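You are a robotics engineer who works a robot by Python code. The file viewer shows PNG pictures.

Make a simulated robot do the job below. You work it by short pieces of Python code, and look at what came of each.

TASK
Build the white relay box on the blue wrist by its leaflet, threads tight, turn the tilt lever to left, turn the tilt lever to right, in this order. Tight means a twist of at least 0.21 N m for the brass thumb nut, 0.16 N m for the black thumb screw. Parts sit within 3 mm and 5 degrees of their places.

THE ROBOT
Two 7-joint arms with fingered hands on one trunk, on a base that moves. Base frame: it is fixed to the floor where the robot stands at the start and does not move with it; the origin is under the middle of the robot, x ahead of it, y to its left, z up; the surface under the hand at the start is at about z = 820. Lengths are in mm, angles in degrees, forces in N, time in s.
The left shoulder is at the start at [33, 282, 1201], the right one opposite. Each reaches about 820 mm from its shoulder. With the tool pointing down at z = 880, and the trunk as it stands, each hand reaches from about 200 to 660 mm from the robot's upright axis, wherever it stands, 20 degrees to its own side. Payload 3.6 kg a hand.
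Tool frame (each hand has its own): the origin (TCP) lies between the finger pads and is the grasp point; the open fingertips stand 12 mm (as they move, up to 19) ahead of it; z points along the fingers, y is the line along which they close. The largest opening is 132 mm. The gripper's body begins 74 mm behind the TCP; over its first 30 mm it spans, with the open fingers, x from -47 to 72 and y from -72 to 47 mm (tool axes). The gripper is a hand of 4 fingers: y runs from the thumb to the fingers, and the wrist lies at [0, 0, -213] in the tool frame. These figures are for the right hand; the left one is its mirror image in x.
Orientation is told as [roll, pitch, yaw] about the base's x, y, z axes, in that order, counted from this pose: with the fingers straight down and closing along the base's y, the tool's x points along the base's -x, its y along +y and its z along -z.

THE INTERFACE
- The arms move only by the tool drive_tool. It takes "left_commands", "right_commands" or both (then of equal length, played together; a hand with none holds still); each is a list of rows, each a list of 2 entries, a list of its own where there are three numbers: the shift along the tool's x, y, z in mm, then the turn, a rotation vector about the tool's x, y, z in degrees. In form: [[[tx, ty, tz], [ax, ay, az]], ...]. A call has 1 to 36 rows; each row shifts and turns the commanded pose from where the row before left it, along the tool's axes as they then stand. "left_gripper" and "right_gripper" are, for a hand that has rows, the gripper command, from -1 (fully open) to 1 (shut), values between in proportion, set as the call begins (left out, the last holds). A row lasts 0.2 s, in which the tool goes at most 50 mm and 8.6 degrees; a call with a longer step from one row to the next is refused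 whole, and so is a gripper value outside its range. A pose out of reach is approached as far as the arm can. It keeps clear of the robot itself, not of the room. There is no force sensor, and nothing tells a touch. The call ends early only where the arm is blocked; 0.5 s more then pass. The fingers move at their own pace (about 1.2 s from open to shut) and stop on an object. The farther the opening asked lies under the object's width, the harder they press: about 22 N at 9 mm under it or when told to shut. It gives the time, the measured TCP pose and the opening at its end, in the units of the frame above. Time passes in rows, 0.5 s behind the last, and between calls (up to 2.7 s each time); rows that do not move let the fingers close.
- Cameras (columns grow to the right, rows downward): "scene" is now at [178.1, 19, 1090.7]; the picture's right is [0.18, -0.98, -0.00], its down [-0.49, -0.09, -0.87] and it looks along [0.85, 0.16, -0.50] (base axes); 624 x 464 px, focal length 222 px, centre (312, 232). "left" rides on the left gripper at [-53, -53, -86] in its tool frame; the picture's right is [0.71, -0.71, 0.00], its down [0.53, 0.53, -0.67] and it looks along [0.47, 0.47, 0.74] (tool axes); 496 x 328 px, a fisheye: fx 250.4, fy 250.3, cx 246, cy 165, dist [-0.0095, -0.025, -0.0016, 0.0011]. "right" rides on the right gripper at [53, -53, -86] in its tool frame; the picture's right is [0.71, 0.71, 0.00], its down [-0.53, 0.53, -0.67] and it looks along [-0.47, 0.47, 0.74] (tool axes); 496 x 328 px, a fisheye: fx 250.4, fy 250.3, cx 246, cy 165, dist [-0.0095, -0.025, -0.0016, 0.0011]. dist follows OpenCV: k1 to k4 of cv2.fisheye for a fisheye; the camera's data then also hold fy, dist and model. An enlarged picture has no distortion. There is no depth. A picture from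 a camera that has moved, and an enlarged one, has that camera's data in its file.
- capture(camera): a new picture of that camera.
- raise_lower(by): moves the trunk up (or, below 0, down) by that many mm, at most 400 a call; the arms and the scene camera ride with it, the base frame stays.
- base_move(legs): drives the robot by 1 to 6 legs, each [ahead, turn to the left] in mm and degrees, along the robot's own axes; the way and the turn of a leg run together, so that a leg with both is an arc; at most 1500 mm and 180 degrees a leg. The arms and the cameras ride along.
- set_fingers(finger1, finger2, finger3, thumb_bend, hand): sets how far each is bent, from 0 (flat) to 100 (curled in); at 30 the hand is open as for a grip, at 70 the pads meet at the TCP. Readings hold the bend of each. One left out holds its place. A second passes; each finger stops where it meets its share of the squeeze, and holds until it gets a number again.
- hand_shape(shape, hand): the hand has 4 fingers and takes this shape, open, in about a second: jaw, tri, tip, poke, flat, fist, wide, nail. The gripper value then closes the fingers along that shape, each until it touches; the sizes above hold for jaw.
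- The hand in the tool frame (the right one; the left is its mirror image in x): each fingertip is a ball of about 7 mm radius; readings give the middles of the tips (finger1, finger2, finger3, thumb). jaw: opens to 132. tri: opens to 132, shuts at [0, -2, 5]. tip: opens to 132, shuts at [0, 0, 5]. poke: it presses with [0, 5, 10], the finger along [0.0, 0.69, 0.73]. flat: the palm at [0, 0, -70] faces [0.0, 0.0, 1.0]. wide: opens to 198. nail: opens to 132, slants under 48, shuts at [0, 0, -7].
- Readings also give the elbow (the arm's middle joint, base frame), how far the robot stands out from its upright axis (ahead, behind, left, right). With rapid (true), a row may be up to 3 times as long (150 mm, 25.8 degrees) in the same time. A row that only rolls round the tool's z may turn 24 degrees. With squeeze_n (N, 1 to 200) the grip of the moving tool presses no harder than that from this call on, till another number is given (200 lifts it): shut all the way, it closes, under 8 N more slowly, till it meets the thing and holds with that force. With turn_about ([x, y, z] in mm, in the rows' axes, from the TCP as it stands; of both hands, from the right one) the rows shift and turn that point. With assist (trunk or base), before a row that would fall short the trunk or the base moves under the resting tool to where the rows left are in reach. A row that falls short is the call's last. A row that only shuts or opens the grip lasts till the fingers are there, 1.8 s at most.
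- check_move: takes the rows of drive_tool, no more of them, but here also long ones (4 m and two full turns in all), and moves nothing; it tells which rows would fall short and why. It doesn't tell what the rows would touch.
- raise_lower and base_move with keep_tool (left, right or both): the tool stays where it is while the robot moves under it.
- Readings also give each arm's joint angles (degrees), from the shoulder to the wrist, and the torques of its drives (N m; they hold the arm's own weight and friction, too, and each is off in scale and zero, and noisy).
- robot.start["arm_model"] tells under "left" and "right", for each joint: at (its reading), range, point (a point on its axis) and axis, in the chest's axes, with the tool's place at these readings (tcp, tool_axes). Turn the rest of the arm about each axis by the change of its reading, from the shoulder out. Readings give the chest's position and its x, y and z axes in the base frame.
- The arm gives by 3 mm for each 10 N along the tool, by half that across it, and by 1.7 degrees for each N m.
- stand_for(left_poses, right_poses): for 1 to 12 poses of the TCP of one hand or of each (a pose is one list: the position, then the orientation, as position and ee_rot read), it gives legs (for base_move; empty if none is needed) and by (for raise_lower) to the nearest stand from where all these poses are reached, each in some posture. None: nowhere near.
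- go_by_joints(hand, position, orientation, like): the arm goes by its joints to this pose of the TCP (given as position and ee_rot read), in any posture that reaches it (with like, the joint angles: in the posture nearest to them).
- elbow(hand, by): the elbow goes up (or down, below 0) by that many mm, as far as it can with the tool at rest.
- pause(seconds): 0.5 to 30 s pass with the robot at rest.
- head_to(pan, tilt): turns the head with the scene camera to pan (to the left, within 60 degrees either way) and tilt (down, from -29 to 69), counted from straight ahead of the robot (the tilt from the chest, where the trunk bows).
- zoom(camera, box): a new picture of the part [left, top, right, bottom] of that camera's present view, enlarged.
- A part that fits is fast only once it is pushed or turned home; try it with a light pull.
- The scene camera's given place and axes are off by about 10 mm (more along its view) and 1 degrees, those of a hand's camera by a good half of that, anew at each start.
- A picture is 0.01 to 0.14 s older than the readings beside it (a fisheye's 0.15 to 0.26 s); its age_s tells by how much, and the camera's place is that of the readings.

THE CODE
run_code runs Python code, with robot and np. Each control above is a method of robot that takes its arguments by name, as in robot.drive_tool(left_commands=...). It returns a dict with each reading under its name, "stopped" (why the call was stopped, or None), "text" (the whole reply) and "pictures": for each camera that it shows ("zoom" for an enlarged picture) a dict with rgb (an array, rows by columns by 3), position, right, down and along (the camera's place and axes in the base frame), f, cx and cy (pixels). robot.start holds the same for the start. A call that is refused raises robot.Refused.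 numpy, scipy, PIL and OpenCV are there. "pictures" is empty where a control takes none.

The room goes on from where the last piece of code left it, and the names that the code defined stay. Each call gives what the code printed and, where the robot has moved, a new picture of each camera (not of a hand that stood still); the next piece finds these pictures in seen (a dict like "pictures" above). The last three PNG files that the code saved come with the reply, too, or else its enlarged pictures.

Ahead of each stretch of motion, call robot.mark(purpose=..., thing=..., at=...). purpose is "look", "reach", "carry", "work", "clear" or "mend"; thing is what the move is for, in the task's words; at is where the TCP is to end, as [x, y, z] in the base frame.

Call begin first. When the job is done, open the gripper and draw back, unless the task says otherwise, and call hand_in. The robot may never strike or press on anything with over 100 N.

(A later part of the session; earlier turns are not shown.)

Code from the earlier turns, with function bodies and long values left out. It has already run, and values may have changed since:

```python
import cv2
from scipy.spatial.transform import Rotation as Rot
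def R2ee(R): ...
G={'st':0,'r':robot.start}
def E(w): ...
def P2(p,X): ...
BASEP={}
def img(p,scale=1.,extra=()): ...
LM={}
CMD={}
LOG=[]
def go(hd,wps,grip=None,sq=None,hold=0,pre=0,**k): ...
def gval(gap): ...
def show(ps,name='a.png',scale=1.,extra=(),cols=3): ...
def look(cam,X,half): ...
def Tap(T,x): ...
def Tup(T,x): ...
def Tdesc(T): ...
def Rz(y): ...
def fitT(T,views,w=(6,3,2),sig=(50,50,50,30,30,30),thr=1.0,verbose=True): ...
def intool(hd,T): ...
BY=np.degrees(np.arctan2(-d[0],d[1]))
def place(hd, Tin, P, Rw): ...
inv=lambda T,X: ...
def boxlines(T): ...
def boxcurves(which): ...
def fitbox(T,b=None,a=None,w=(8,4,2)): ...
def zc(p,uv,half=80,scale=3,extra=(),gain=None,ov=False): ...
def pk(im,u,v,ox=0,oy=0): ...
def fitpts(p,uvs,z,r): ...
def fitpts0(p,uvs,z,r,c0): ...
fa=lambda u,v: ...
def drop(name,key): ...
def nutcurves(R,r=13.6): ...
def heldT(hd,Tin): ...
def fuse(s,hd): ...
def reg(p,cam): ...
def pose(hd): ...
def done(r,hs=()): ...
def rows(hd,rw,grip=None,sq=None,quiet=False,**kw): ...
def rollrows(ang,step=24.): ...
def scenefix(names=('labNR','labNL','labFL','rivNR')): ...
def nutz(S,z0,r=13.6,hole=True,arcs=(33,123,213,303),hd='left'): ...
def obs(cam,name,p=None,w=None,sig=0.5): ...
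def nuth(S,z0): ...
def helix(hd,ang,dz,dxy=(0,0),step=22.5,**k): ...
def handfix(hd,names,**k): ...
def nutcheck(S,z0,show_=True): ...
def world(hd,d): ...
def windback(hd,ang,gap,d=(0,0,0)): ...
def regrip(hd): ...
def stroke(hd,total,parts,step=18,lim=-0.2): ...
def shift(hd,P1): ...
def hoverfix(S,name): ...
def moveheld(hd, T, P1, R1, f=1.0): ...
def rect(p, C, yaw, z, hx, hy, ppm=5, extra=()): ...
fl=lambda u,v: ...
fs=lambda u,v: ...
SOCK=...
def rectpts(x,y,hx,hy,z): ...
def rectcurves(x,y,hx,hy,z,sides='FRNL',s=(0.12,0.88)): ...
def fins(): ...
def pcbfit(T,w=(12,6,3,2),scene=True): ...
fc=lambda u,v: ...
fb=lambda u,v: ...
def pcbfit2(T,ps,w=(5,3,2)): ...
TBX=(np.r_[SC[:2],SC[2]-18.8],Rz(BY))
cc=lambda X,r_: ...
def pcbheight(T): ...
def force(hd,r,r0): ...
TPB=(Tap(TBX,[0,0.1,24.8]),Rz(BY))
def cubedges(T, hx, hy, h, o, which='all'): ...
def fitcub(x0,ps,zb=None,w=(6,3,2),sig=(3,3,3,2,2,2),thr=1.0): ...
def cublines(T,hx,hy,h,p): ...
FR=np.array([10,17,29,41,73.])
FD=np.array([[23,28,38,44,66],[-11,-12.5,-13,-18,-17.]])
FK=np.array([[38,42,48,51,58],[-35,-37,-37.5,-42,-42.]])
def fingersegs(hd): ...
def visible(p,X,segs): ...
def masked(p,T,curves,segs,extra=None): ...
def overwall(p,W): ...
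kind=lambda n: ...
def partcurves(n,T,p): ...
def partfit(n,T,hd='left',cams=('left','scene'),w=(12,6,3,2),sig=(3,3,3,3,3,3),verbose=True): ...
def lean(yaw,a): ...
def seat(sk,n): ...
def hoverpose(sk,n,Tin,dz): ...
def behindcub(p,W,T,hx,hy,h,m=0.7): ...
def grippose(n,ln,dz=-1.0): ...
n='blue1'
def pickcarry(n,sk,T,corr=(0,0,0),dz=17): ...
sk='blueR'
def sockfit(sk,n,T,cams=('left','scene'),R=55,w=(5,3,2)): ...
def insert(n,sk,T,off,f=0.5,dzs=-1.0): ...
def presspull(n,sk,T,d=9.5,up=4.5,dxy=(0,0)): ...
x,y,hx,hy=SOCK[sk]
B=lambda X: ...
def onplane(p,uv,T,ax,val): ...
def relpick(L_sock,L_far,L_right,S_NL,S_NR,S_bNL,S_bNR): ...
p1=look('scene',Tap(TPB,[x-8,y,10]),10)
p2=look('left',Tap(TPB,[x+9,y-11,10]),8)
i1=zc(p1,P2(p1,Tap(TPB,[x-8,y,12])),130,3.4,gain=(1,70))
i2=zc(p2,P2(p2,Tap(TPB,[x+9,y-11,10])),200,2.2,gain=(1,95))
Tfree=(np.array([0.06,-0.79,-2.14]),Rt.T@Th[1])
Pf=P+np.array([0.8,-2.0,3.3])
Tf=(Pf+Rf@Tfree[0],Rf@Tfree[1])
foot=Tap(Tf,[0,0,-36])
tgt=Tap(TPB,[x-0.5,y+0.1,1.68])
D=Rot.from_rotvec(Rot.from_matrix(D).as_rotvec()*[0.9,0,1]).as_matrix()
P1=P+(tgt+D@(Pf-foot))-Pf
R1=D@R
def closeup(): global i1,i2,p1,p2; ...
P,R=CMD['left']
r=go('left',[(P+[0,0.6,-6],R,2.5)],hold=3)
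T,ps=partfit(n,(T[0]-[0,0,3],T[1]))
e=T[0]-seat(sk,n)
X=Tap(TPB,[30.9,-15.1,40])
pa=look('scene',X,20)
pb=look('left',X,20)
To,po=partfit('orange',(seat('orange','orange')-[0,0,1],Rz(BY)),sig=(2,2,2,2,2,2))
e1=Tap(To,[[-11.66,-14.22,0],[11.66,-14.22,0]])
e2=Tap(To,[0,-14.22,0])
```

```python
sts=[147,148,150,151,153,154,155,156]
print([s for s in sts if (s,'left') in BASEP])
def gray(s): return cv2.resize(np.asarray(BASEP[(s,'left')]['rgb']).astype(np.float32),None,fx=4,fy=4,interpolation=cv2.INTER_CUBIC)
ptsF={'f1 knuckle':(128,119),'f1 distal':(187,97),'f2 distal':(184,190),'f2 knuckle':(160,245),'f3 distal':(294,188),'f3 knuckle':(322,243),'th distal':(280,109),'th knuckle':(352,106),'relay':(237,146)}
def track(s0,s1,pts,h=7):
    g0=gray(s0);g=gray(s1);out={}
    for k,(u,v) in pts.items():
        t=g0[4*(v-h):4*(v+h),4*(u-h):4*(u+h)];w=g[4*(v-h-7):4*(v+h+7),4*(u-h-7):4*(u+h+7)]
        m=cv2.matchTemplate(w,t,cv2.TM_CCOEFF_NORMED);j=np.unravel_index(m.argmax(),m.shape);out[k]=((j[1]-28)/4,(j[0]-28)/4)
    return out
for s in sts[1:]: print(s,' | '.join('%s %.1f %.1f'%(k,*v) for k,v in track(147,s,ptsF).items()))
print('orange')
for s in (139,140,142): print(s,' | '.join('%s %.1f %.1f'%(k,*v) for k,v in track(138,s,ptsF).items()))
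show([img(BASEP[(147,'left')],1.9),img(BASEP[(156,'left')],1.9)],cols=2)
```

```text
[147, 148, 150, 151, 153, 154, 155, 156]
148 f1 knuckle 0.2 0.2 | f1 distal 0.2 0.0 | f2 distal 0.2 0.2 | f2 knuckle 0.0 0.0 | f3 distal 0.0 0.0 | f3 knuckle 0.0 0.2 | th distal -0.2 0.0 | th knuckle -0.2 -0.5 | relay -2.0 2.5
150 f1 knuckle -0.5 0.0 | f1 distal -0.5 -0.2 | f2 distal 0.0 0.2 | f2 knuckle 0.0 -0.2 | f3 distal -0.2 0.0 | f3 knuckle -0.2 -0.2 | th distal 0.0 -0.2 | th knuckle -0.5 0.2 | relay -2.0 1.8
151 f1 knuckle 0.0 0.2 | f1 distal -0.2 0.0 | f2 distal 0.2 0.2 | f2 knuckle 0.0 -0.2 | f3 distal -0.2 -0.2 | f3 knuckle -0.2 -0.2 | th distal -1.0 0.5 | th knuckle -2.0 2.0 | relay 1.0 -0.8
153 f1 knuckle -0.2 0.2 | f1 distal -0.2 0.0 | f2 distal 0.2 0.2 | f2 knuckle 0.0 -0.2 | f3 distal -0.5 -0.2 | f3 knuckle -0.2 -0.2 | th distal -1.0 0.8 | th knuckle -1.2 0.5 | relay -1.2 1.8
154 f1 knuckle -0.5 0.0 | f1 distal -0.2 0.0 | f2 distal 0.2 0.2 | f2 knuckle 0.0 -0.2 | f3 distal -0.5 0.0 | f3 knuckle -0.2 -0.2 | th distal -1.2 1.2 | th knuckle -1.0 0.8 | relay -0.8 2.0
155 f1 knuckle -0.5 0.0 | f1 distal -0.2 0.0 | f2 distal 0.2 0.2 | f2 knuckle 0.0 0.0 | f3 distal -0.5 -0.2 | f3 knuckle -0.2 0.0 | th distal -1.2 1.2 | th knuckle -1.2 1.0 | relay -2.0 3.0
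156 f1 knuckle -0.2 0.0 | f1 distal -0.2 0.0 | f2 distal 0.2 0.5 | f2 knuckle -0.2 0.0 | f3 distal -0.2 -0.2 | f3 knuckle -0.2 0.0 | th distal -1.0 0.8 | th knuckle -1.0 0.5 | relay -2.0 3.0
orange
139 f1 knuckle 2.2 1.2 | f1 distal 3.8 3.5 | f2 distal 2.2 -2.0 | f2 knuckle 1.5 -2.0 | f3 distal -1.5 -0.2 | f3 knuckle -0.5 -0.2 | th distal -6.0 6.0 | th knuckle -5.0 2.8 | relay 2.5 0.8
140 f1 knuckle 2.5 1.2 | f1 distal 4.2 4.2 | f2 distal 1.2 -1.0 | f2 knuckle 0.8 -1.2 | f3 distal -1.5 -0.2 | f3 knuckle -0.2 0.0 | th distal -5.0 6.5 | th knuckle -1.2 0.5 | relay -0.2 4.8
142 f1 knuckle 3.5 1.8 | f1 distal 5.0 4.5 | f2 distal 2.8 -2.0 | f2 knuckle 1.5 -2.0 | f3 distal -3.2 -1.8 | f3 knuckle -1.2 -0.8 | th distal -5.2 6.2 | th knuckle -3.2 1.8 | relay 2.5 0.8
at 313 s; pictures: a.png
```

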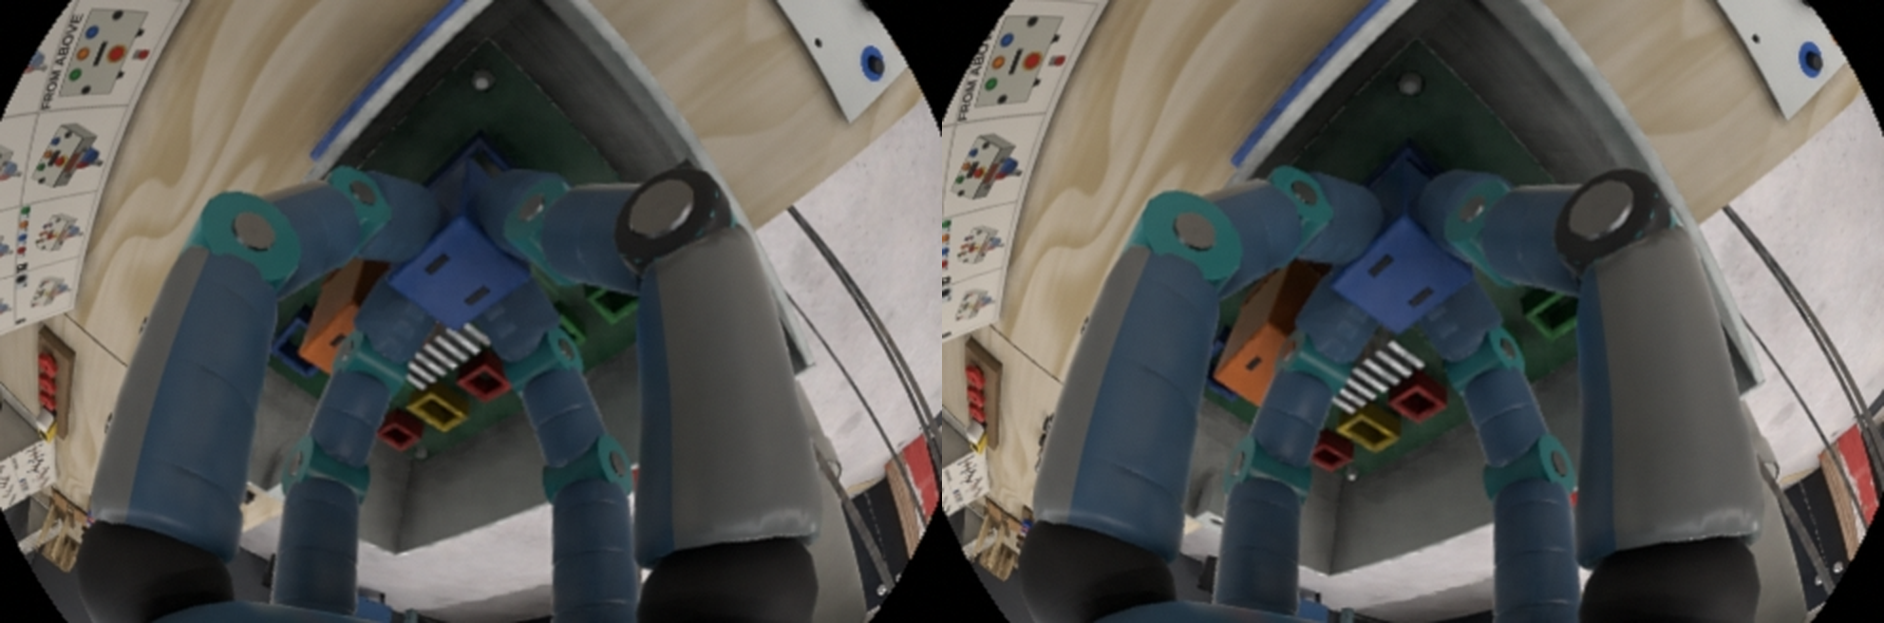

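```python
robot.mark(purpose='mend',thing='blue relay',at=[578,109,1033])
P,R=CMD['left'];dv=np.array([0.6,-2.1,3.3])
Pf=P+dv;Rf=Rz(0.4)@R;Tf=(Pf+Rf@Tfree[0],Rf@Tfree[1]);foot=Tap(Tf,[0,0,-36]);print(Tdesc(Tf),B(foot))
D=Rz(BY)@E([4.0,-1.0,0])@Tf[1].T;tgt=Tap(TPB,[x-0.2,y,6.0])
P1=P+(tgt+D@(Pf-foot))-Pf;R1=D@R;print(P1-P,R2ee(R1))
r=go('left',[(P1,R1,3)],hold=2);print('F',force('left',r,G['r0']))
T,ps=partfit(n,T);print('err',T[0]-seat(sk,n),'foot',B(Tap(T,[0,0,-36])))
closeup()
```

```text
[ 577.78  111.03 1023.34   -0.27   -0.66    6.77] [-0.65  0.62 -4.32]
[ 0.61 -3.09 10.29] [ 2.93 -3.52  6.44]
st 157 t 315.1 left [ 577.6  109.  1032.4] [ 2.6 -3.5  7.1] gap 18.5 | dev [-0.3 -1.8  4.2] [-0.3 -0.1  0.7] q7 -1.3 tq [11.05, 6.59, 2.99, -1.12, -0.36, 0.62, 0.12]
F [ 0.   2.8 -1.8]
blue1 pose [ 577.85  107.95 1034.79    3.3    -1.46    7.19] in tool [-0.26 -1.   -2.44 -0.72  2.07  0.05]
err [-1.07 -2.43  4.02] foot [-0.45 -0.2   7.19]
at 315 s; pictures: scene, left, a.png
```

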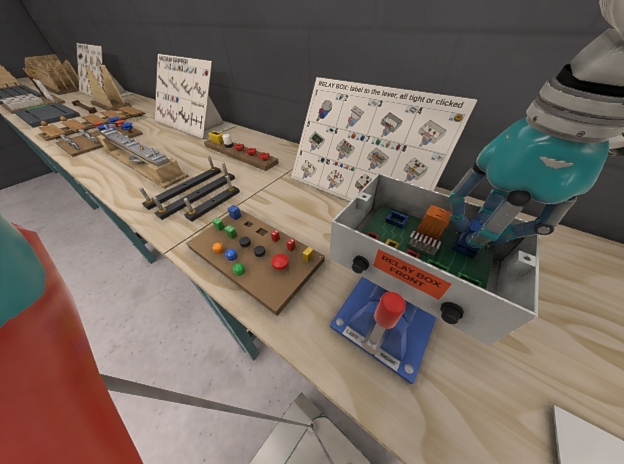

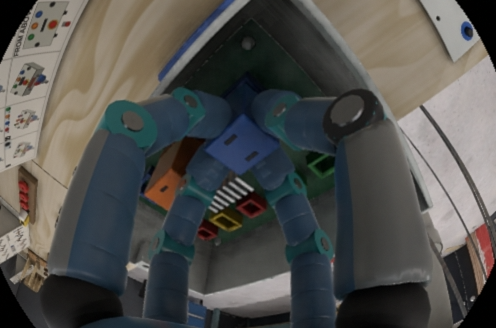

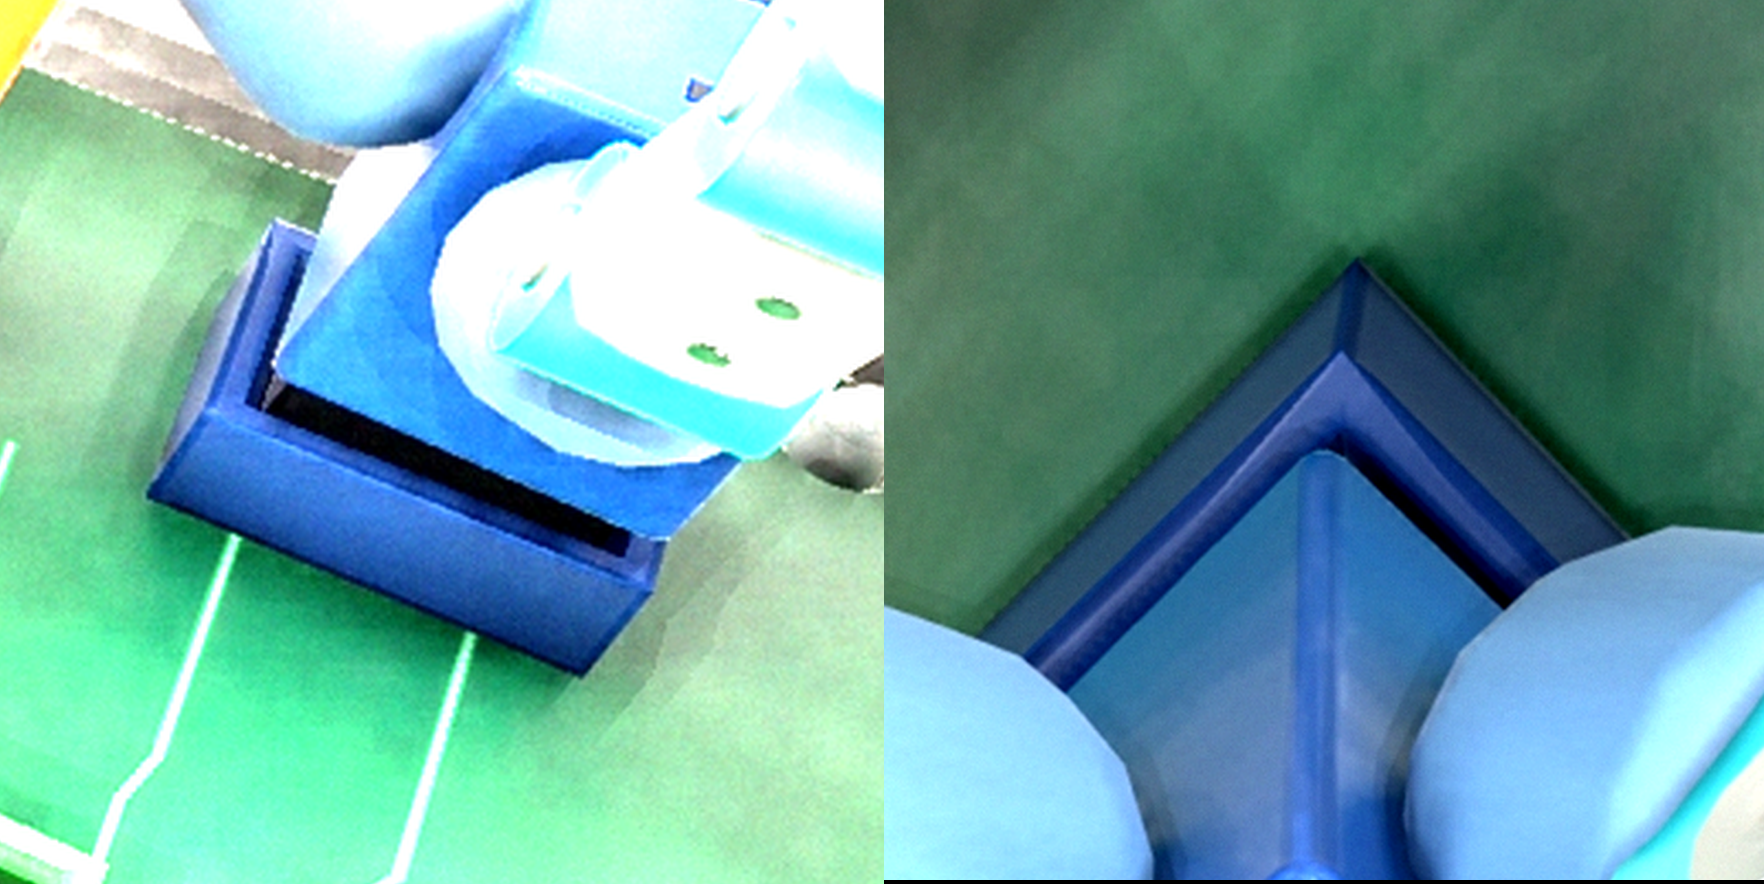

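```python
P,R=CMD['left']
r=go('left',[(P+[0,0,1.5],R,2)],grip=gval(26.5),hold=3);print('F',force('left',r,G['r0']),r['left_fingertips'])
T,ps=partfit(n,(seat(sk,n)+[0,0,2],Rz(BY)));print('err',T[0]-seat(sk,n),'foot',B(Tap(T,[0,0,-36])))
closeup();show(ps,'b.png',1.3)
```

```text
st 158 t 316.5 left [ 578.5  109.7 1033.7] [ 2.6 -3.8  7.2] gap 27.0 | dev [ 0.6 -1.1  4. ] [-0.3 -0.3  0.7] q7 -1.0 tq [10.84, 5.07, 3.45, -0.52, -0.2, -0.21, 0.11]
F [-0.1 -0.8 -3.7] [[-18.7, 0.6, 4.9], [-0.3, 19.5, 5.1], [20.1, -0.2, 5.5], [0.0, -20.1, 5.4]]
blue1 pose [ 580.67  109.06 1033.44    1.86    3.71    6.89] in tool [-2.09 -0.88  0.36  0.78  7.46  0.63]
err [ 1.75 -1.31  2.67] foot [-0.75 -0.34  5.86]
at 317 s; pictures: scene, left, a.png, b.png
```

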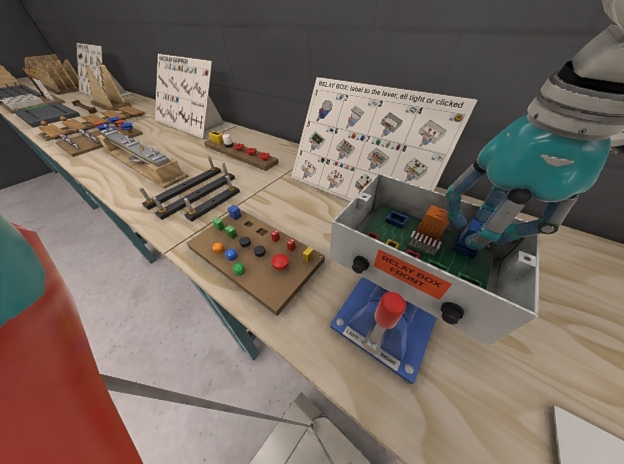

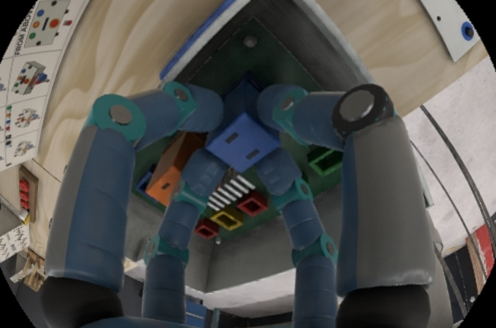

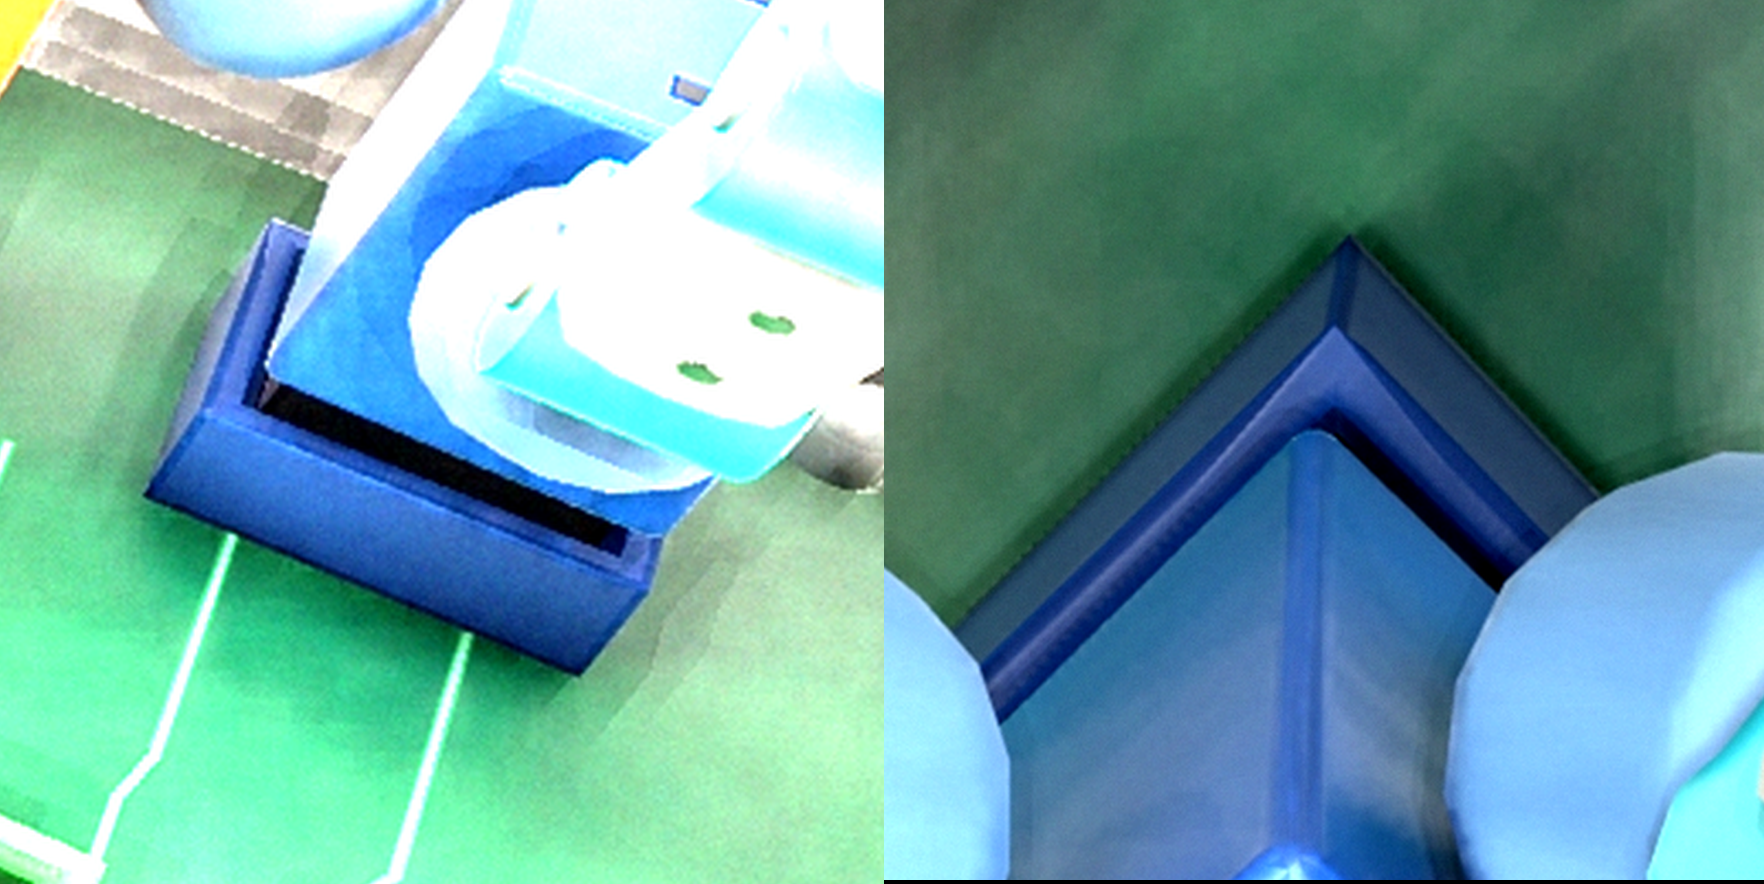

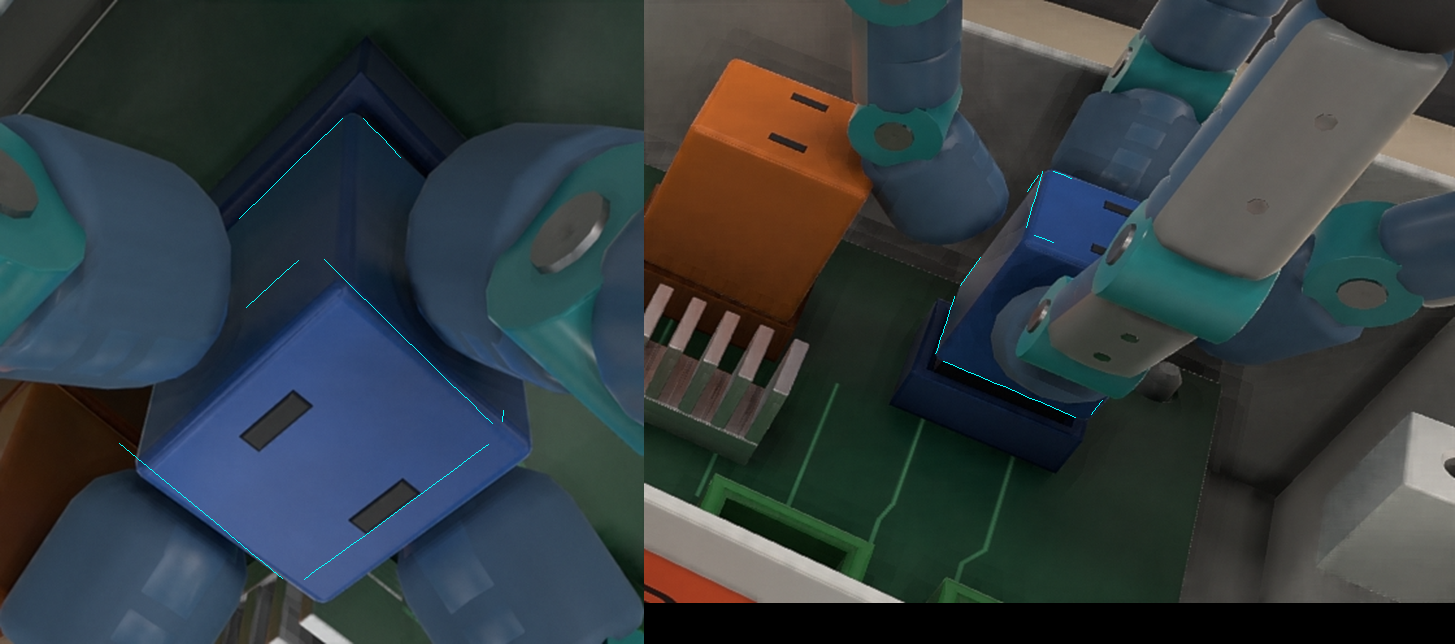

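```python
T,ps=partfit(n,(np.array([577.85,107.95,1034.79]),Rot.from_euler('xyz',[3.3,-1.46,7.19],degrees=True).as_matrix()));print('err',T[0]-seat(sk,n),'foot',B(Tap(T,[0,0,-36])))
show(ps,'b.png',1.3)
seenb=set()
for l in LOG:
    for hd in('left','right'):
        if hd+'_bend' in l and min(l[hd+'_bend'])<30 or (hd+'_shape' in l and l[hd+'_shape'] in('tip','nail','tri')):
            k=(hd,l[hd+'_shape'],tuple(l[hd+'_bend']))
            if k not in seenb: seenb.add(k);print(l['time_s'],k,l[hd+'_fingertips'])
```

```text
blue1 pose [ 577.84  108.44 1034.32    2.79   -2.89    6.95] in tool [ 0.73 -1.09 -0.72 -0.18  0.87  0.27]
err [-1.08 -1.93  3.55] foot [ 0.5  -0.03  6.74]
7.0 ('right', 'tip', (11.0, 30.0, 11.0, 26.0)) [[91.1, 0.0, -6.2], [-0.1, 71.7, 4.7], [-90.5, 0.2, -6.1], [0.0, -72.9, 4.5]]
9.9 ('right', 'tip', (6.0, 49.0, 6.0, 49.0)) [[94.9, -0.3, -7.6], [0.4, 41.2, 5.7], [-95.0, -1.3, -8.4], [0.1, -41.1, 4.5]]
12.4 ('right', 'tip', (6.0, 30.0, 6.0, 30.0)) [[94.9, -0.3, -7.6], [0.2, 72.5, 5.1], [-95.0, -1.3, -8.4], [0.0, -72.6, 6.3]]
13.6 ('right', 'fingers', (36.0, 30.0, 6.0, 21.0)) [[59.3, -0.2, 10.6], [0.2, 72.5, 5.1], [-95.0, -1.3, -8.4], [0.0, -72.6, 6.3]]
14.5 ('right', 'fingers', (60.0, 30.0, 6.0, 30.0)) [[18.5, 0.4, 11.2], [0.2, 72.5, 5.1], [-95.0, -1.3, -8.4], [0.8, -72.3, 5.6]]
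16.2 ('right', 'fingers', (87.0, 30.0, 6.0, 31.0)) [[-15.5, 0.8, -14.4], [0.2, 72.5, 5.1], [-95.0, -1.3, -8.4], [0.8, -72.3, 5.6]]
16.7 ('right', 'fingers', (90.0, 30.0, 6.0, 31.0)) [[-18.0, 0.2, -21.0], [0.2, 72.5, 5.1], [-95.0, -1.3, -8.4], [0.8, -72.3, 5.6]]
18.2 ('right', 'fingers', (100.0, 30.0, 6.0, 31.0)) [[-16.8, -0.3, -37.7], [0.2, 72.5, 5.1], [-95.0, -1.3, -8.4], [0.8, -72.3, 5.6]]
19.5 ('right', 'fingers', (100.0, 31.0, 6.0, 48.0)) [[-17.2, 0.1, -39.4], [0.0, 71.1, 5.3], [-95.0, -1.3, -8.4], [-1.2, -53.6, 8.1]]
21.4 ('right', 'fingers', (100.0, 30.0, 6.0, 48.0)) [[-17.2, 0.1, -39.4], [-0.7, 73.3, 3.8], [-95.0, -1.3, -8.4], [0.5, -51.2, 8.1]]
27.9 ('right', 'fingers', (100.0, 29.0, 6.0, 48.0)) [[-17.2, 0.1, -39.4], [0.5, 73.7, 4.3], [-95.0, -1.3, -8.4], [0.7, -50.3, 6.8]]
29.1 ('right', 'fingers', (100.0, 16.0, 23.0, 32.0)) [[-17.2, 0.1, -39.4], [0.1, 86.8, -3.0], [-80.7, 0.5, 0.8], [-0.1, -82.0, -0.3]]
32.2 ('right', 'fingers', (100.0, 16.0, 33.0, 30.0)) [[-17.2, 0.1, -39.4], [0.1, 86.8, -3.0], [-67.8, 0.6, 4.8], [0.4, -88.0, -2.6]]
34.7 ('right', 'fingers', (100.0, 15.0, 33.0, 40.0)) [[-17.2, 0.1, -39.4], [0.3, 88.1, -3.9], [-67.8, 0.6, 4.8], [-0.3, -61.9, 4.6]]
36.7 ('right', 'fingers', (100.0, 12.0, 33.0, 30.0)) [[-17.2, 0.1, -39.4], [0.7, 90.6, -5.2], [-67.8, 0.6, 4.8], [0.0, -80.8, 1.7]]
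37.6 ('right', 'fingers', (100.0, 18.0, 33.0, 30.0)) [[-17.2, 0.1, -39.4], [-0.7, 85.9, -1.1], [-67.8, 0.6, 4.8], [0.0, -80.8, 1.7]]
39.1 ('right', 'fingers', (100.0, 24.0, 33.0, 31.0)) [[-17.2, 0.1, -39.4], [-0.5, 78.9, 3.1], [-67.8, 0.6, 4.8], [-0.6, -81.9, 1.1]]
40.3 ('right', 'fingers', (100.0, 23.0, 33.0, 34.0)) [[-17.2, 0.1, -39.4], [0.3, 79.2, 2.4], [-67.8, 0.6, 4.8], [0.3, -76.8, 1.3]]
41.7 ('right', 'fingers', (100.0, 27.0, 33.0, 34.0)) [[-17.2, 0.1, -39.4], [0.1, 74.5, 4.6], [-67.8, 0.6, 4.8], [0.6, -73.6, 4.3]]
42.9 ('right', 'fingers', (78.0, 22.0, 33.0, 31.0)) [[2.6, -0.3, -9.9], [0.1, 80.9, 0.4], [-67.8, 0.6, 4.8], [0.4, -80.5, 0.9]]
44.0 ('right', 'fingers', (50.0, 22.0, 33.0, 30.0)) [[39.5, 0.0, 6.1], [0.1, 80.9, 0.4], [-67.8, 0.6, 4.8], [-0.1, -77.7, 2.0]]
44.9 ('right', 'jaw', (30.0, 29.0, 30.0, 30.0)) [[72.6, 0.2, 4.8], [0.1, 73.6, 5.2], [-73.5, -0.1, 5.3], [-0.1, -72.2, 5.4]]
54.0 ('right', 'wide', (0.0, 0.0, 0.0, 2.0)) [[103.5, 0.0, -15.9], [-0.2, 103.8, -15.8], [-102.4, -0.5, -16.1], [-0.4, -104.0, -18.6]]
57.9 ('right', 'wide', (25.0, 24.0, 24.0, 20.0)) [[79.0, 0.1, 1.9], [-0.2, 80.0, 1.0], [-78.9, -0.1, 1.7], [0.8, -79.4, 1.1]]
59.0 ('right', 'wide', (25.0, 24.0, 24.0, 19.0)) [[79.0, 0.1, 1.9], [-0.3, 79.3, 2.4], [-78.9, -0.6, 1.0], [0.8, -79.4, 1.1]]
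59.9 ('right', 'wide', (44.0, 28.0, 44.0, 31.0)) [[49.7, -0.8, 8.9], [0.2, 74.5, 3.3], [-49.0, 0.1, 8.7], [0.4, -76.5, 2.5]]
61.6 ('right', 'wide', (50.0, 27.0, 50.0, 33.0)) [[38.8, -0.8, 7.9], [0.2, 76.2, 4.7], [-38.8, 0.3, 7.0], [-0.3, -74.9, 4.1]]
63.3 ('right', 'wide', (24.0, 16.0, 24.0, 14.0)) [[80.5, 1.0, 1.2], [0.0, 86.9, -4.4], [-78.5, -0.8, 0.8], [-0.1, -80.5, 1.3]]
64.4 ('right', 'fingers', (24.0, 27.0, 24.0, 15.0)) [[80.5, 1.0, 1.2], [0.2, 76.4, 3.2], [-78.5, -0.8, 0.8], [0.1, -74.2, 4.3]]
65.7 ('right', 'fingers', (24.0, 26.0, 24.0, 16.0)) [[80.5, 1.0, 1.2], [0.3, 77.3, 2.1], [-78.5, -0.8, 0.8], [-0.4, -74.2, 5.2]]
72.6 ('right', 'fingers', (24.0, 26.0, 24.0, 17.0)) [[80.5, 1.0, 1.2], [0.3, 77.3, 2.1], [-78.5, -0.8, 0.8], [-0.4, -74.2, 5.2]]
78.0 ('right', 'fingers', (24.0, 18.0, 24.0, 6.0)) [[80.5, 1.0, 1.2], [0.4, 85.0, -1.7], [-78.5, -0.8, 0.8], [-0.3, -85.4, -1.2]]
79.3 ('right', 'fingers', (24.0, 18.0, 24.0, 7.0)) [[80.5, 1.0, 1.2], [0.3, 85.0, -1.2], [-78.5, -0.8, 0.8], [-0.3, -85.4, -1.2]]
at 317 s; pictures: b.png
```

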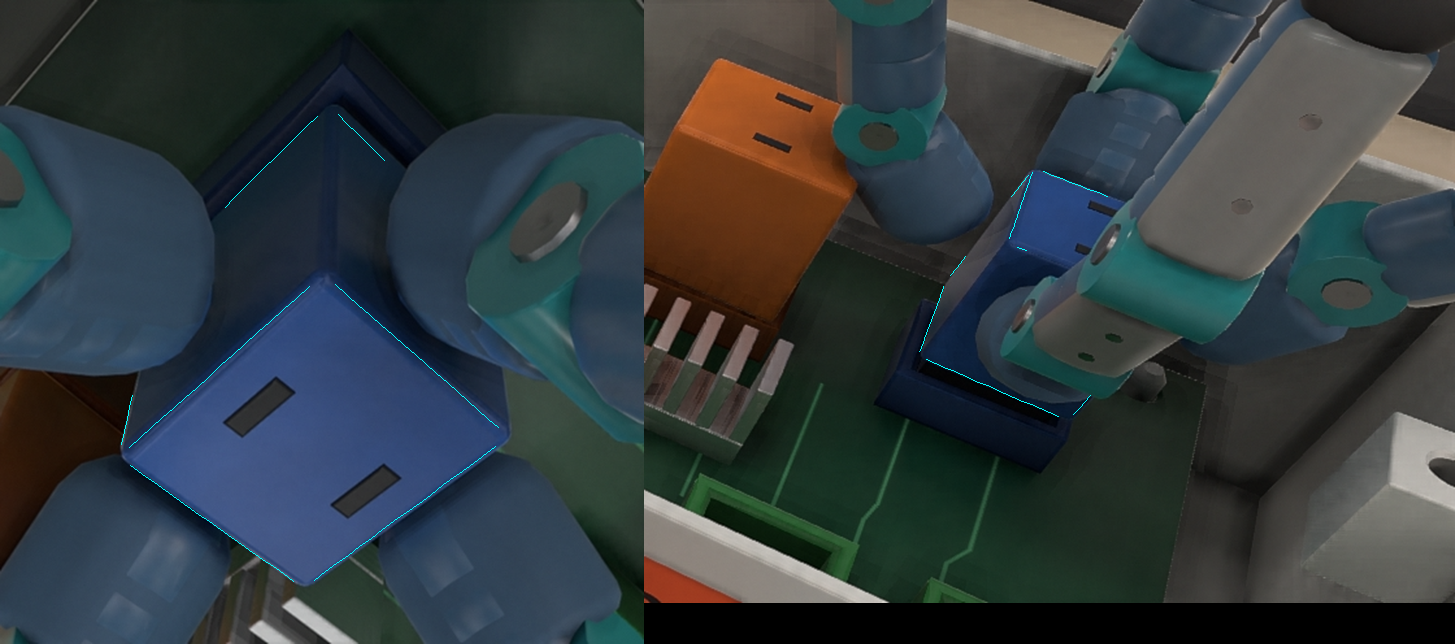

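```python
def trackX(s0,s1,Xs,h=6):
    a=BASEP[(s0,'scene')];b=BASEP[(s1,'scene')];out={}
    g0=cv2.resize(np.asarray(a['rgb']).astype(np.float32),None,fx=8,fy=8,interpolation=cv2.INTER_CUBIC);g1=cv2.resize(np.asarray(b['rgb']).astype(np.float32),None,fx=8,fy=8,interpolation=cv2.INTER_CUBIC)
    for k,X in Xs.items():
        u0=P2(a,X);u1=P2(b,X);u,v=np.round(u0*8).astype(int);U,V=np.round(u1*8).astype(int)
        m=cv2.matchTemplate(g1[V-8*h-32:V+8*h+32,U-8*h-32:U+8*h+32],g0[v-8*h:v+8*h,u-8*h:u+8*h],cv2.TM_CCOEFF_NORMED);j=np.unravel_index(m.argmax(),m.shape)
        out[k]=np.array([j[1]-32+(U-u),j[0]-32+(V-v)])/8-(u1-u0)
    return out
Xs={'lugR':LM['lugR'],'cNR':Tap(TBX,[-69,-104,72]),'lugL':LM['lugL'],'cNL':Tap(TBX,[-69,104,72]),'rivNR':LM['rivNR'],'rivNL':LM['rivNL'],'lid':LM['lidc1'] if False else LM['labNL']}
for s in(148,151,154,155,156,157,158):
    t=trackX(147,s,Xs);print(s,' | '.join('%s %.1f %.1f'%(k,*(v-t['rivNR'])) for k,v in t.items()))
```

```text
148 lugR 0.1 0.2 | cNR 0.1 0.2 | lugL -0.0 -0.1 | cNL -0.1 -0.3 | rivNR 0.0 0.0 | rivNL -0.0 -0.2 | lid -0.0 -0.1
151 lugR 0.2 0.3 | cNR 0.4 0.5 | lugL 0.3 -0.1 | cNL 0.1 -0.0 | rivNR 0.0 0.0 | rivNL -0.0 -0.1 | lid 0.1 0.0
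154 lugR 0.3 0.5 | cNR 0.7 0.9 | lugL 0.6 -0.1 | cNL 0.4 -0.1 | rivNR 0.0 0.0 | rivNL 0.0 -0.1 | lid -0.0 -0.1
155 lugR 0.4 0.5 | cNR 0.8 0.9 | lugL 0.6 -0.1 | cNL 0.4 -0.1 | rivNR 0.0 0.0 | rivNL 0.1 -0.1 | lid 0.1 0.0
156 lugR 0.2 0.6 | cNR 0.9 1.2 | lugL 0.7 -0.1 | cNL 0.2 -0.1 | rivNR 0.0 0.0 | rivNL -0.1 0.0 | lid -0.2 -0.1
157 lugR 0.4 0.6 | cNR 1.0 1.0 | lugL 0.9 -0.1 | cNL 0.5 -0.1 | rivNR 0.0 0.0 | rivNL 0.1 -0.1 | lid 0.1 -0.1
158 lugR 0.5 0.8 | cNR 0.7 1.2 | lugL 0.7 0.0 | cNL 0.5 0.1 | rivNR 0.0 0.0 | rivNL 0.0 -0.1 | lid 0.0 0.1
at 317 s; pictures: none, as the robot has not moved
```

```python
pa=robot.zoom(camera='scene',box=[330,118,400,172])['pictures']['zoom'];pb=robot.zoom(camera='scene',box=[365,128,435,182])['pictures']['zoom']
pc=robot.zoom(camera='scene',box=[215,190,265,228])['pictures']['zoom']
show([img(pa,1.5),img(pb,1.5),img(pc,1.5),img(look('left',Tap(TPB,[30.9,-48.3,25]),26),1.4)],cols=2)
print(inv(TBX,LM['studR']),inv(TBX,LM['studL']),inv(TBX,LM['pinFR']))
```

```text
[ -0.09 -30.    18.77] [ 0.1  30.   18.79] [ 51.84 -71.95  22.56]
at 317 s; pictures: a.png
```

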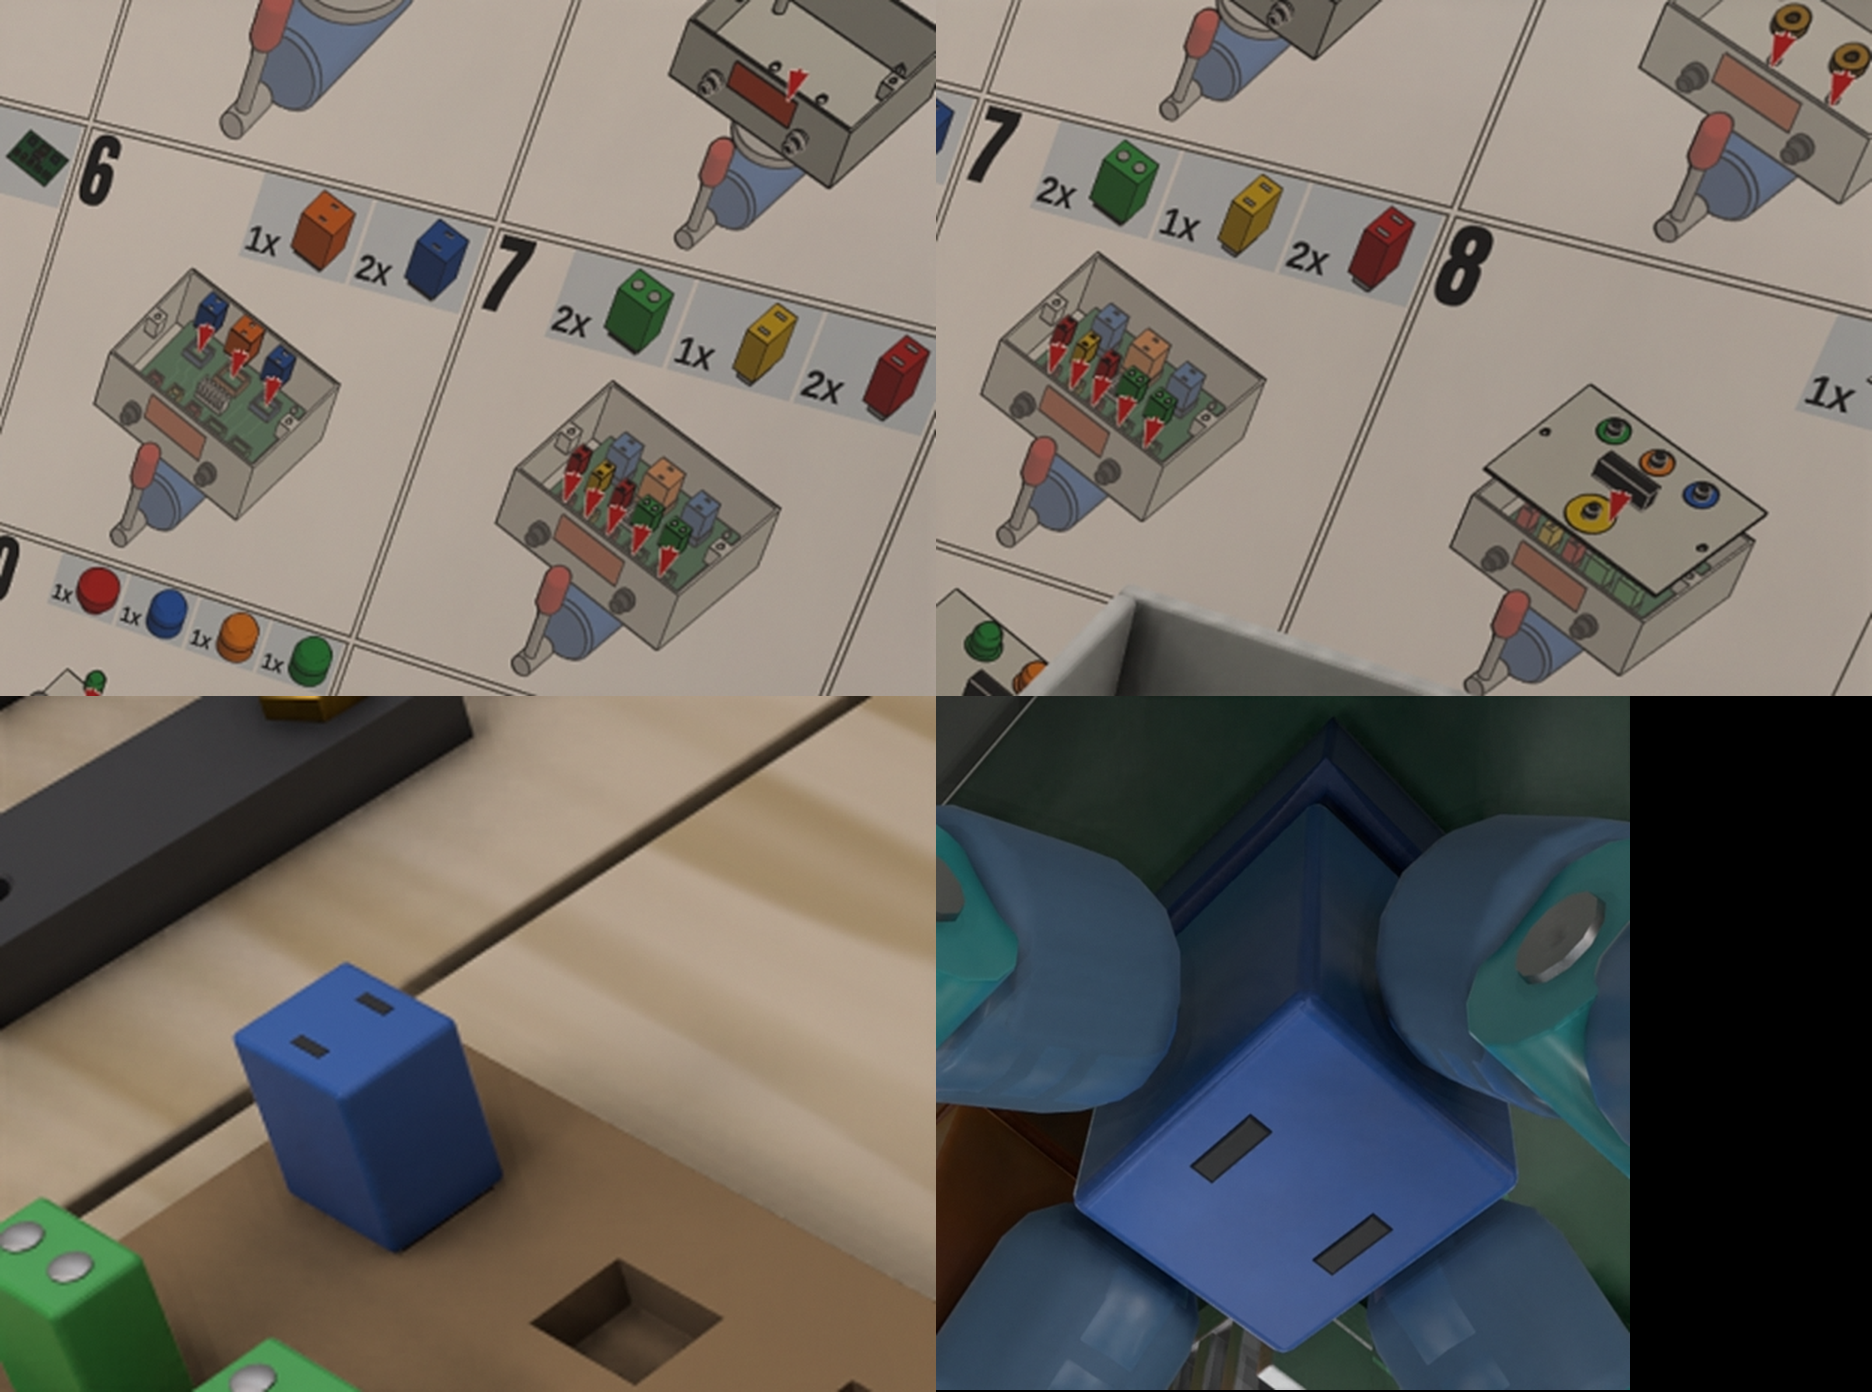

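```python
robot.mark(purpose='work',thing='blue relay',at=[579,110,1041])
dv=np.array([0.6,-1.6,3.5]);Ru=lean(BY-0.5,0);P,R=CMD['left']
top=T[0].copy();ax=seat(sk,n)+[-0.4,-0.7,0]
r=go('left',[(P+[0,0,9],R,6),(np.array([top[0],top[1],1049.5])-dv,Ru,6)])
r=go('left',[],grip=gval(3),hold=1);G['r1']=r;print(r['left_fingertips'])
P,R=CMD['left']
r=go('left',[(P+[0,0,-3.5],R,3),(np.array([ax[0],ax[1],1040.5])-dv,R,2)],hold=3);print('F',force('left',r,G['r0']),r['left_fingertips'])
T,ps=partfit(n,(T[0]+[0.5,0.8,-1],Rz(BY)));print('err',T[0]-seat(sk,n),'foot',B(Tap(T,[0,0,-36])))
closeup();show(ps,'b.png',1.3)
```

```text
st 159 t 317.8 left [ 578.1  107.6 1049.2] [ 0.1 -0.1  6.7] gap 27.6 | dev [ 0.8 -2.4  3.2] [ 0.1 -0.1  0.5] q7 -5.9 tq [11.76, 5.87, 4.05, -0.85, -0.17, -0.14, 0.13]
st 160 t 319.3 left [ 578.1  107.8 1049.1] [ 0.1 -0.1  6.7] gap 6.2 | dev [ 0.9 -2.2  3.1] [ 0.1 -0.1  0.5] q7 -5.9 tq [12.12, 5.28, 4.08, -1.02, -0.17, -0.07, 0.14]
[[-6.5, 0.3, 4.9], [-0.2, 7.1, 4.4], [5.7, 0.4, 4.3], [0.1, -8.0, 4.5]]
st 161 t 321.5 left [ 577.7  108.7 1042. ] [-0.1 -0.3  6.7] gap 4.8 | dev [-0.3 -2.6  5. ] [-0.1 -0.3  0.4] q7 -5.9 tq [9.74, 4.6, 2.25, -0.53, -0.16, 0.32, 0.13]
F [-1.1  0.8 -5.8] [[-6.5, 0.3, 4.9], [-0.2, 7.1, 4.4], [5.7, 0.4, 4.3], [0.1, -8.0, 4.5]]
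blue1 pose [ 578.1   110.2  1030.26   -0.13   -0.68    7.38] in tool [-0.55  1.43 11.72  0.05 -0.39 -0.7 ]
err [-0.83 -0.18 -0.5 ] foot [-0.42 -0.16  2.6 ]
at 322 s; pictures: scene, left, a.png, b.png
```

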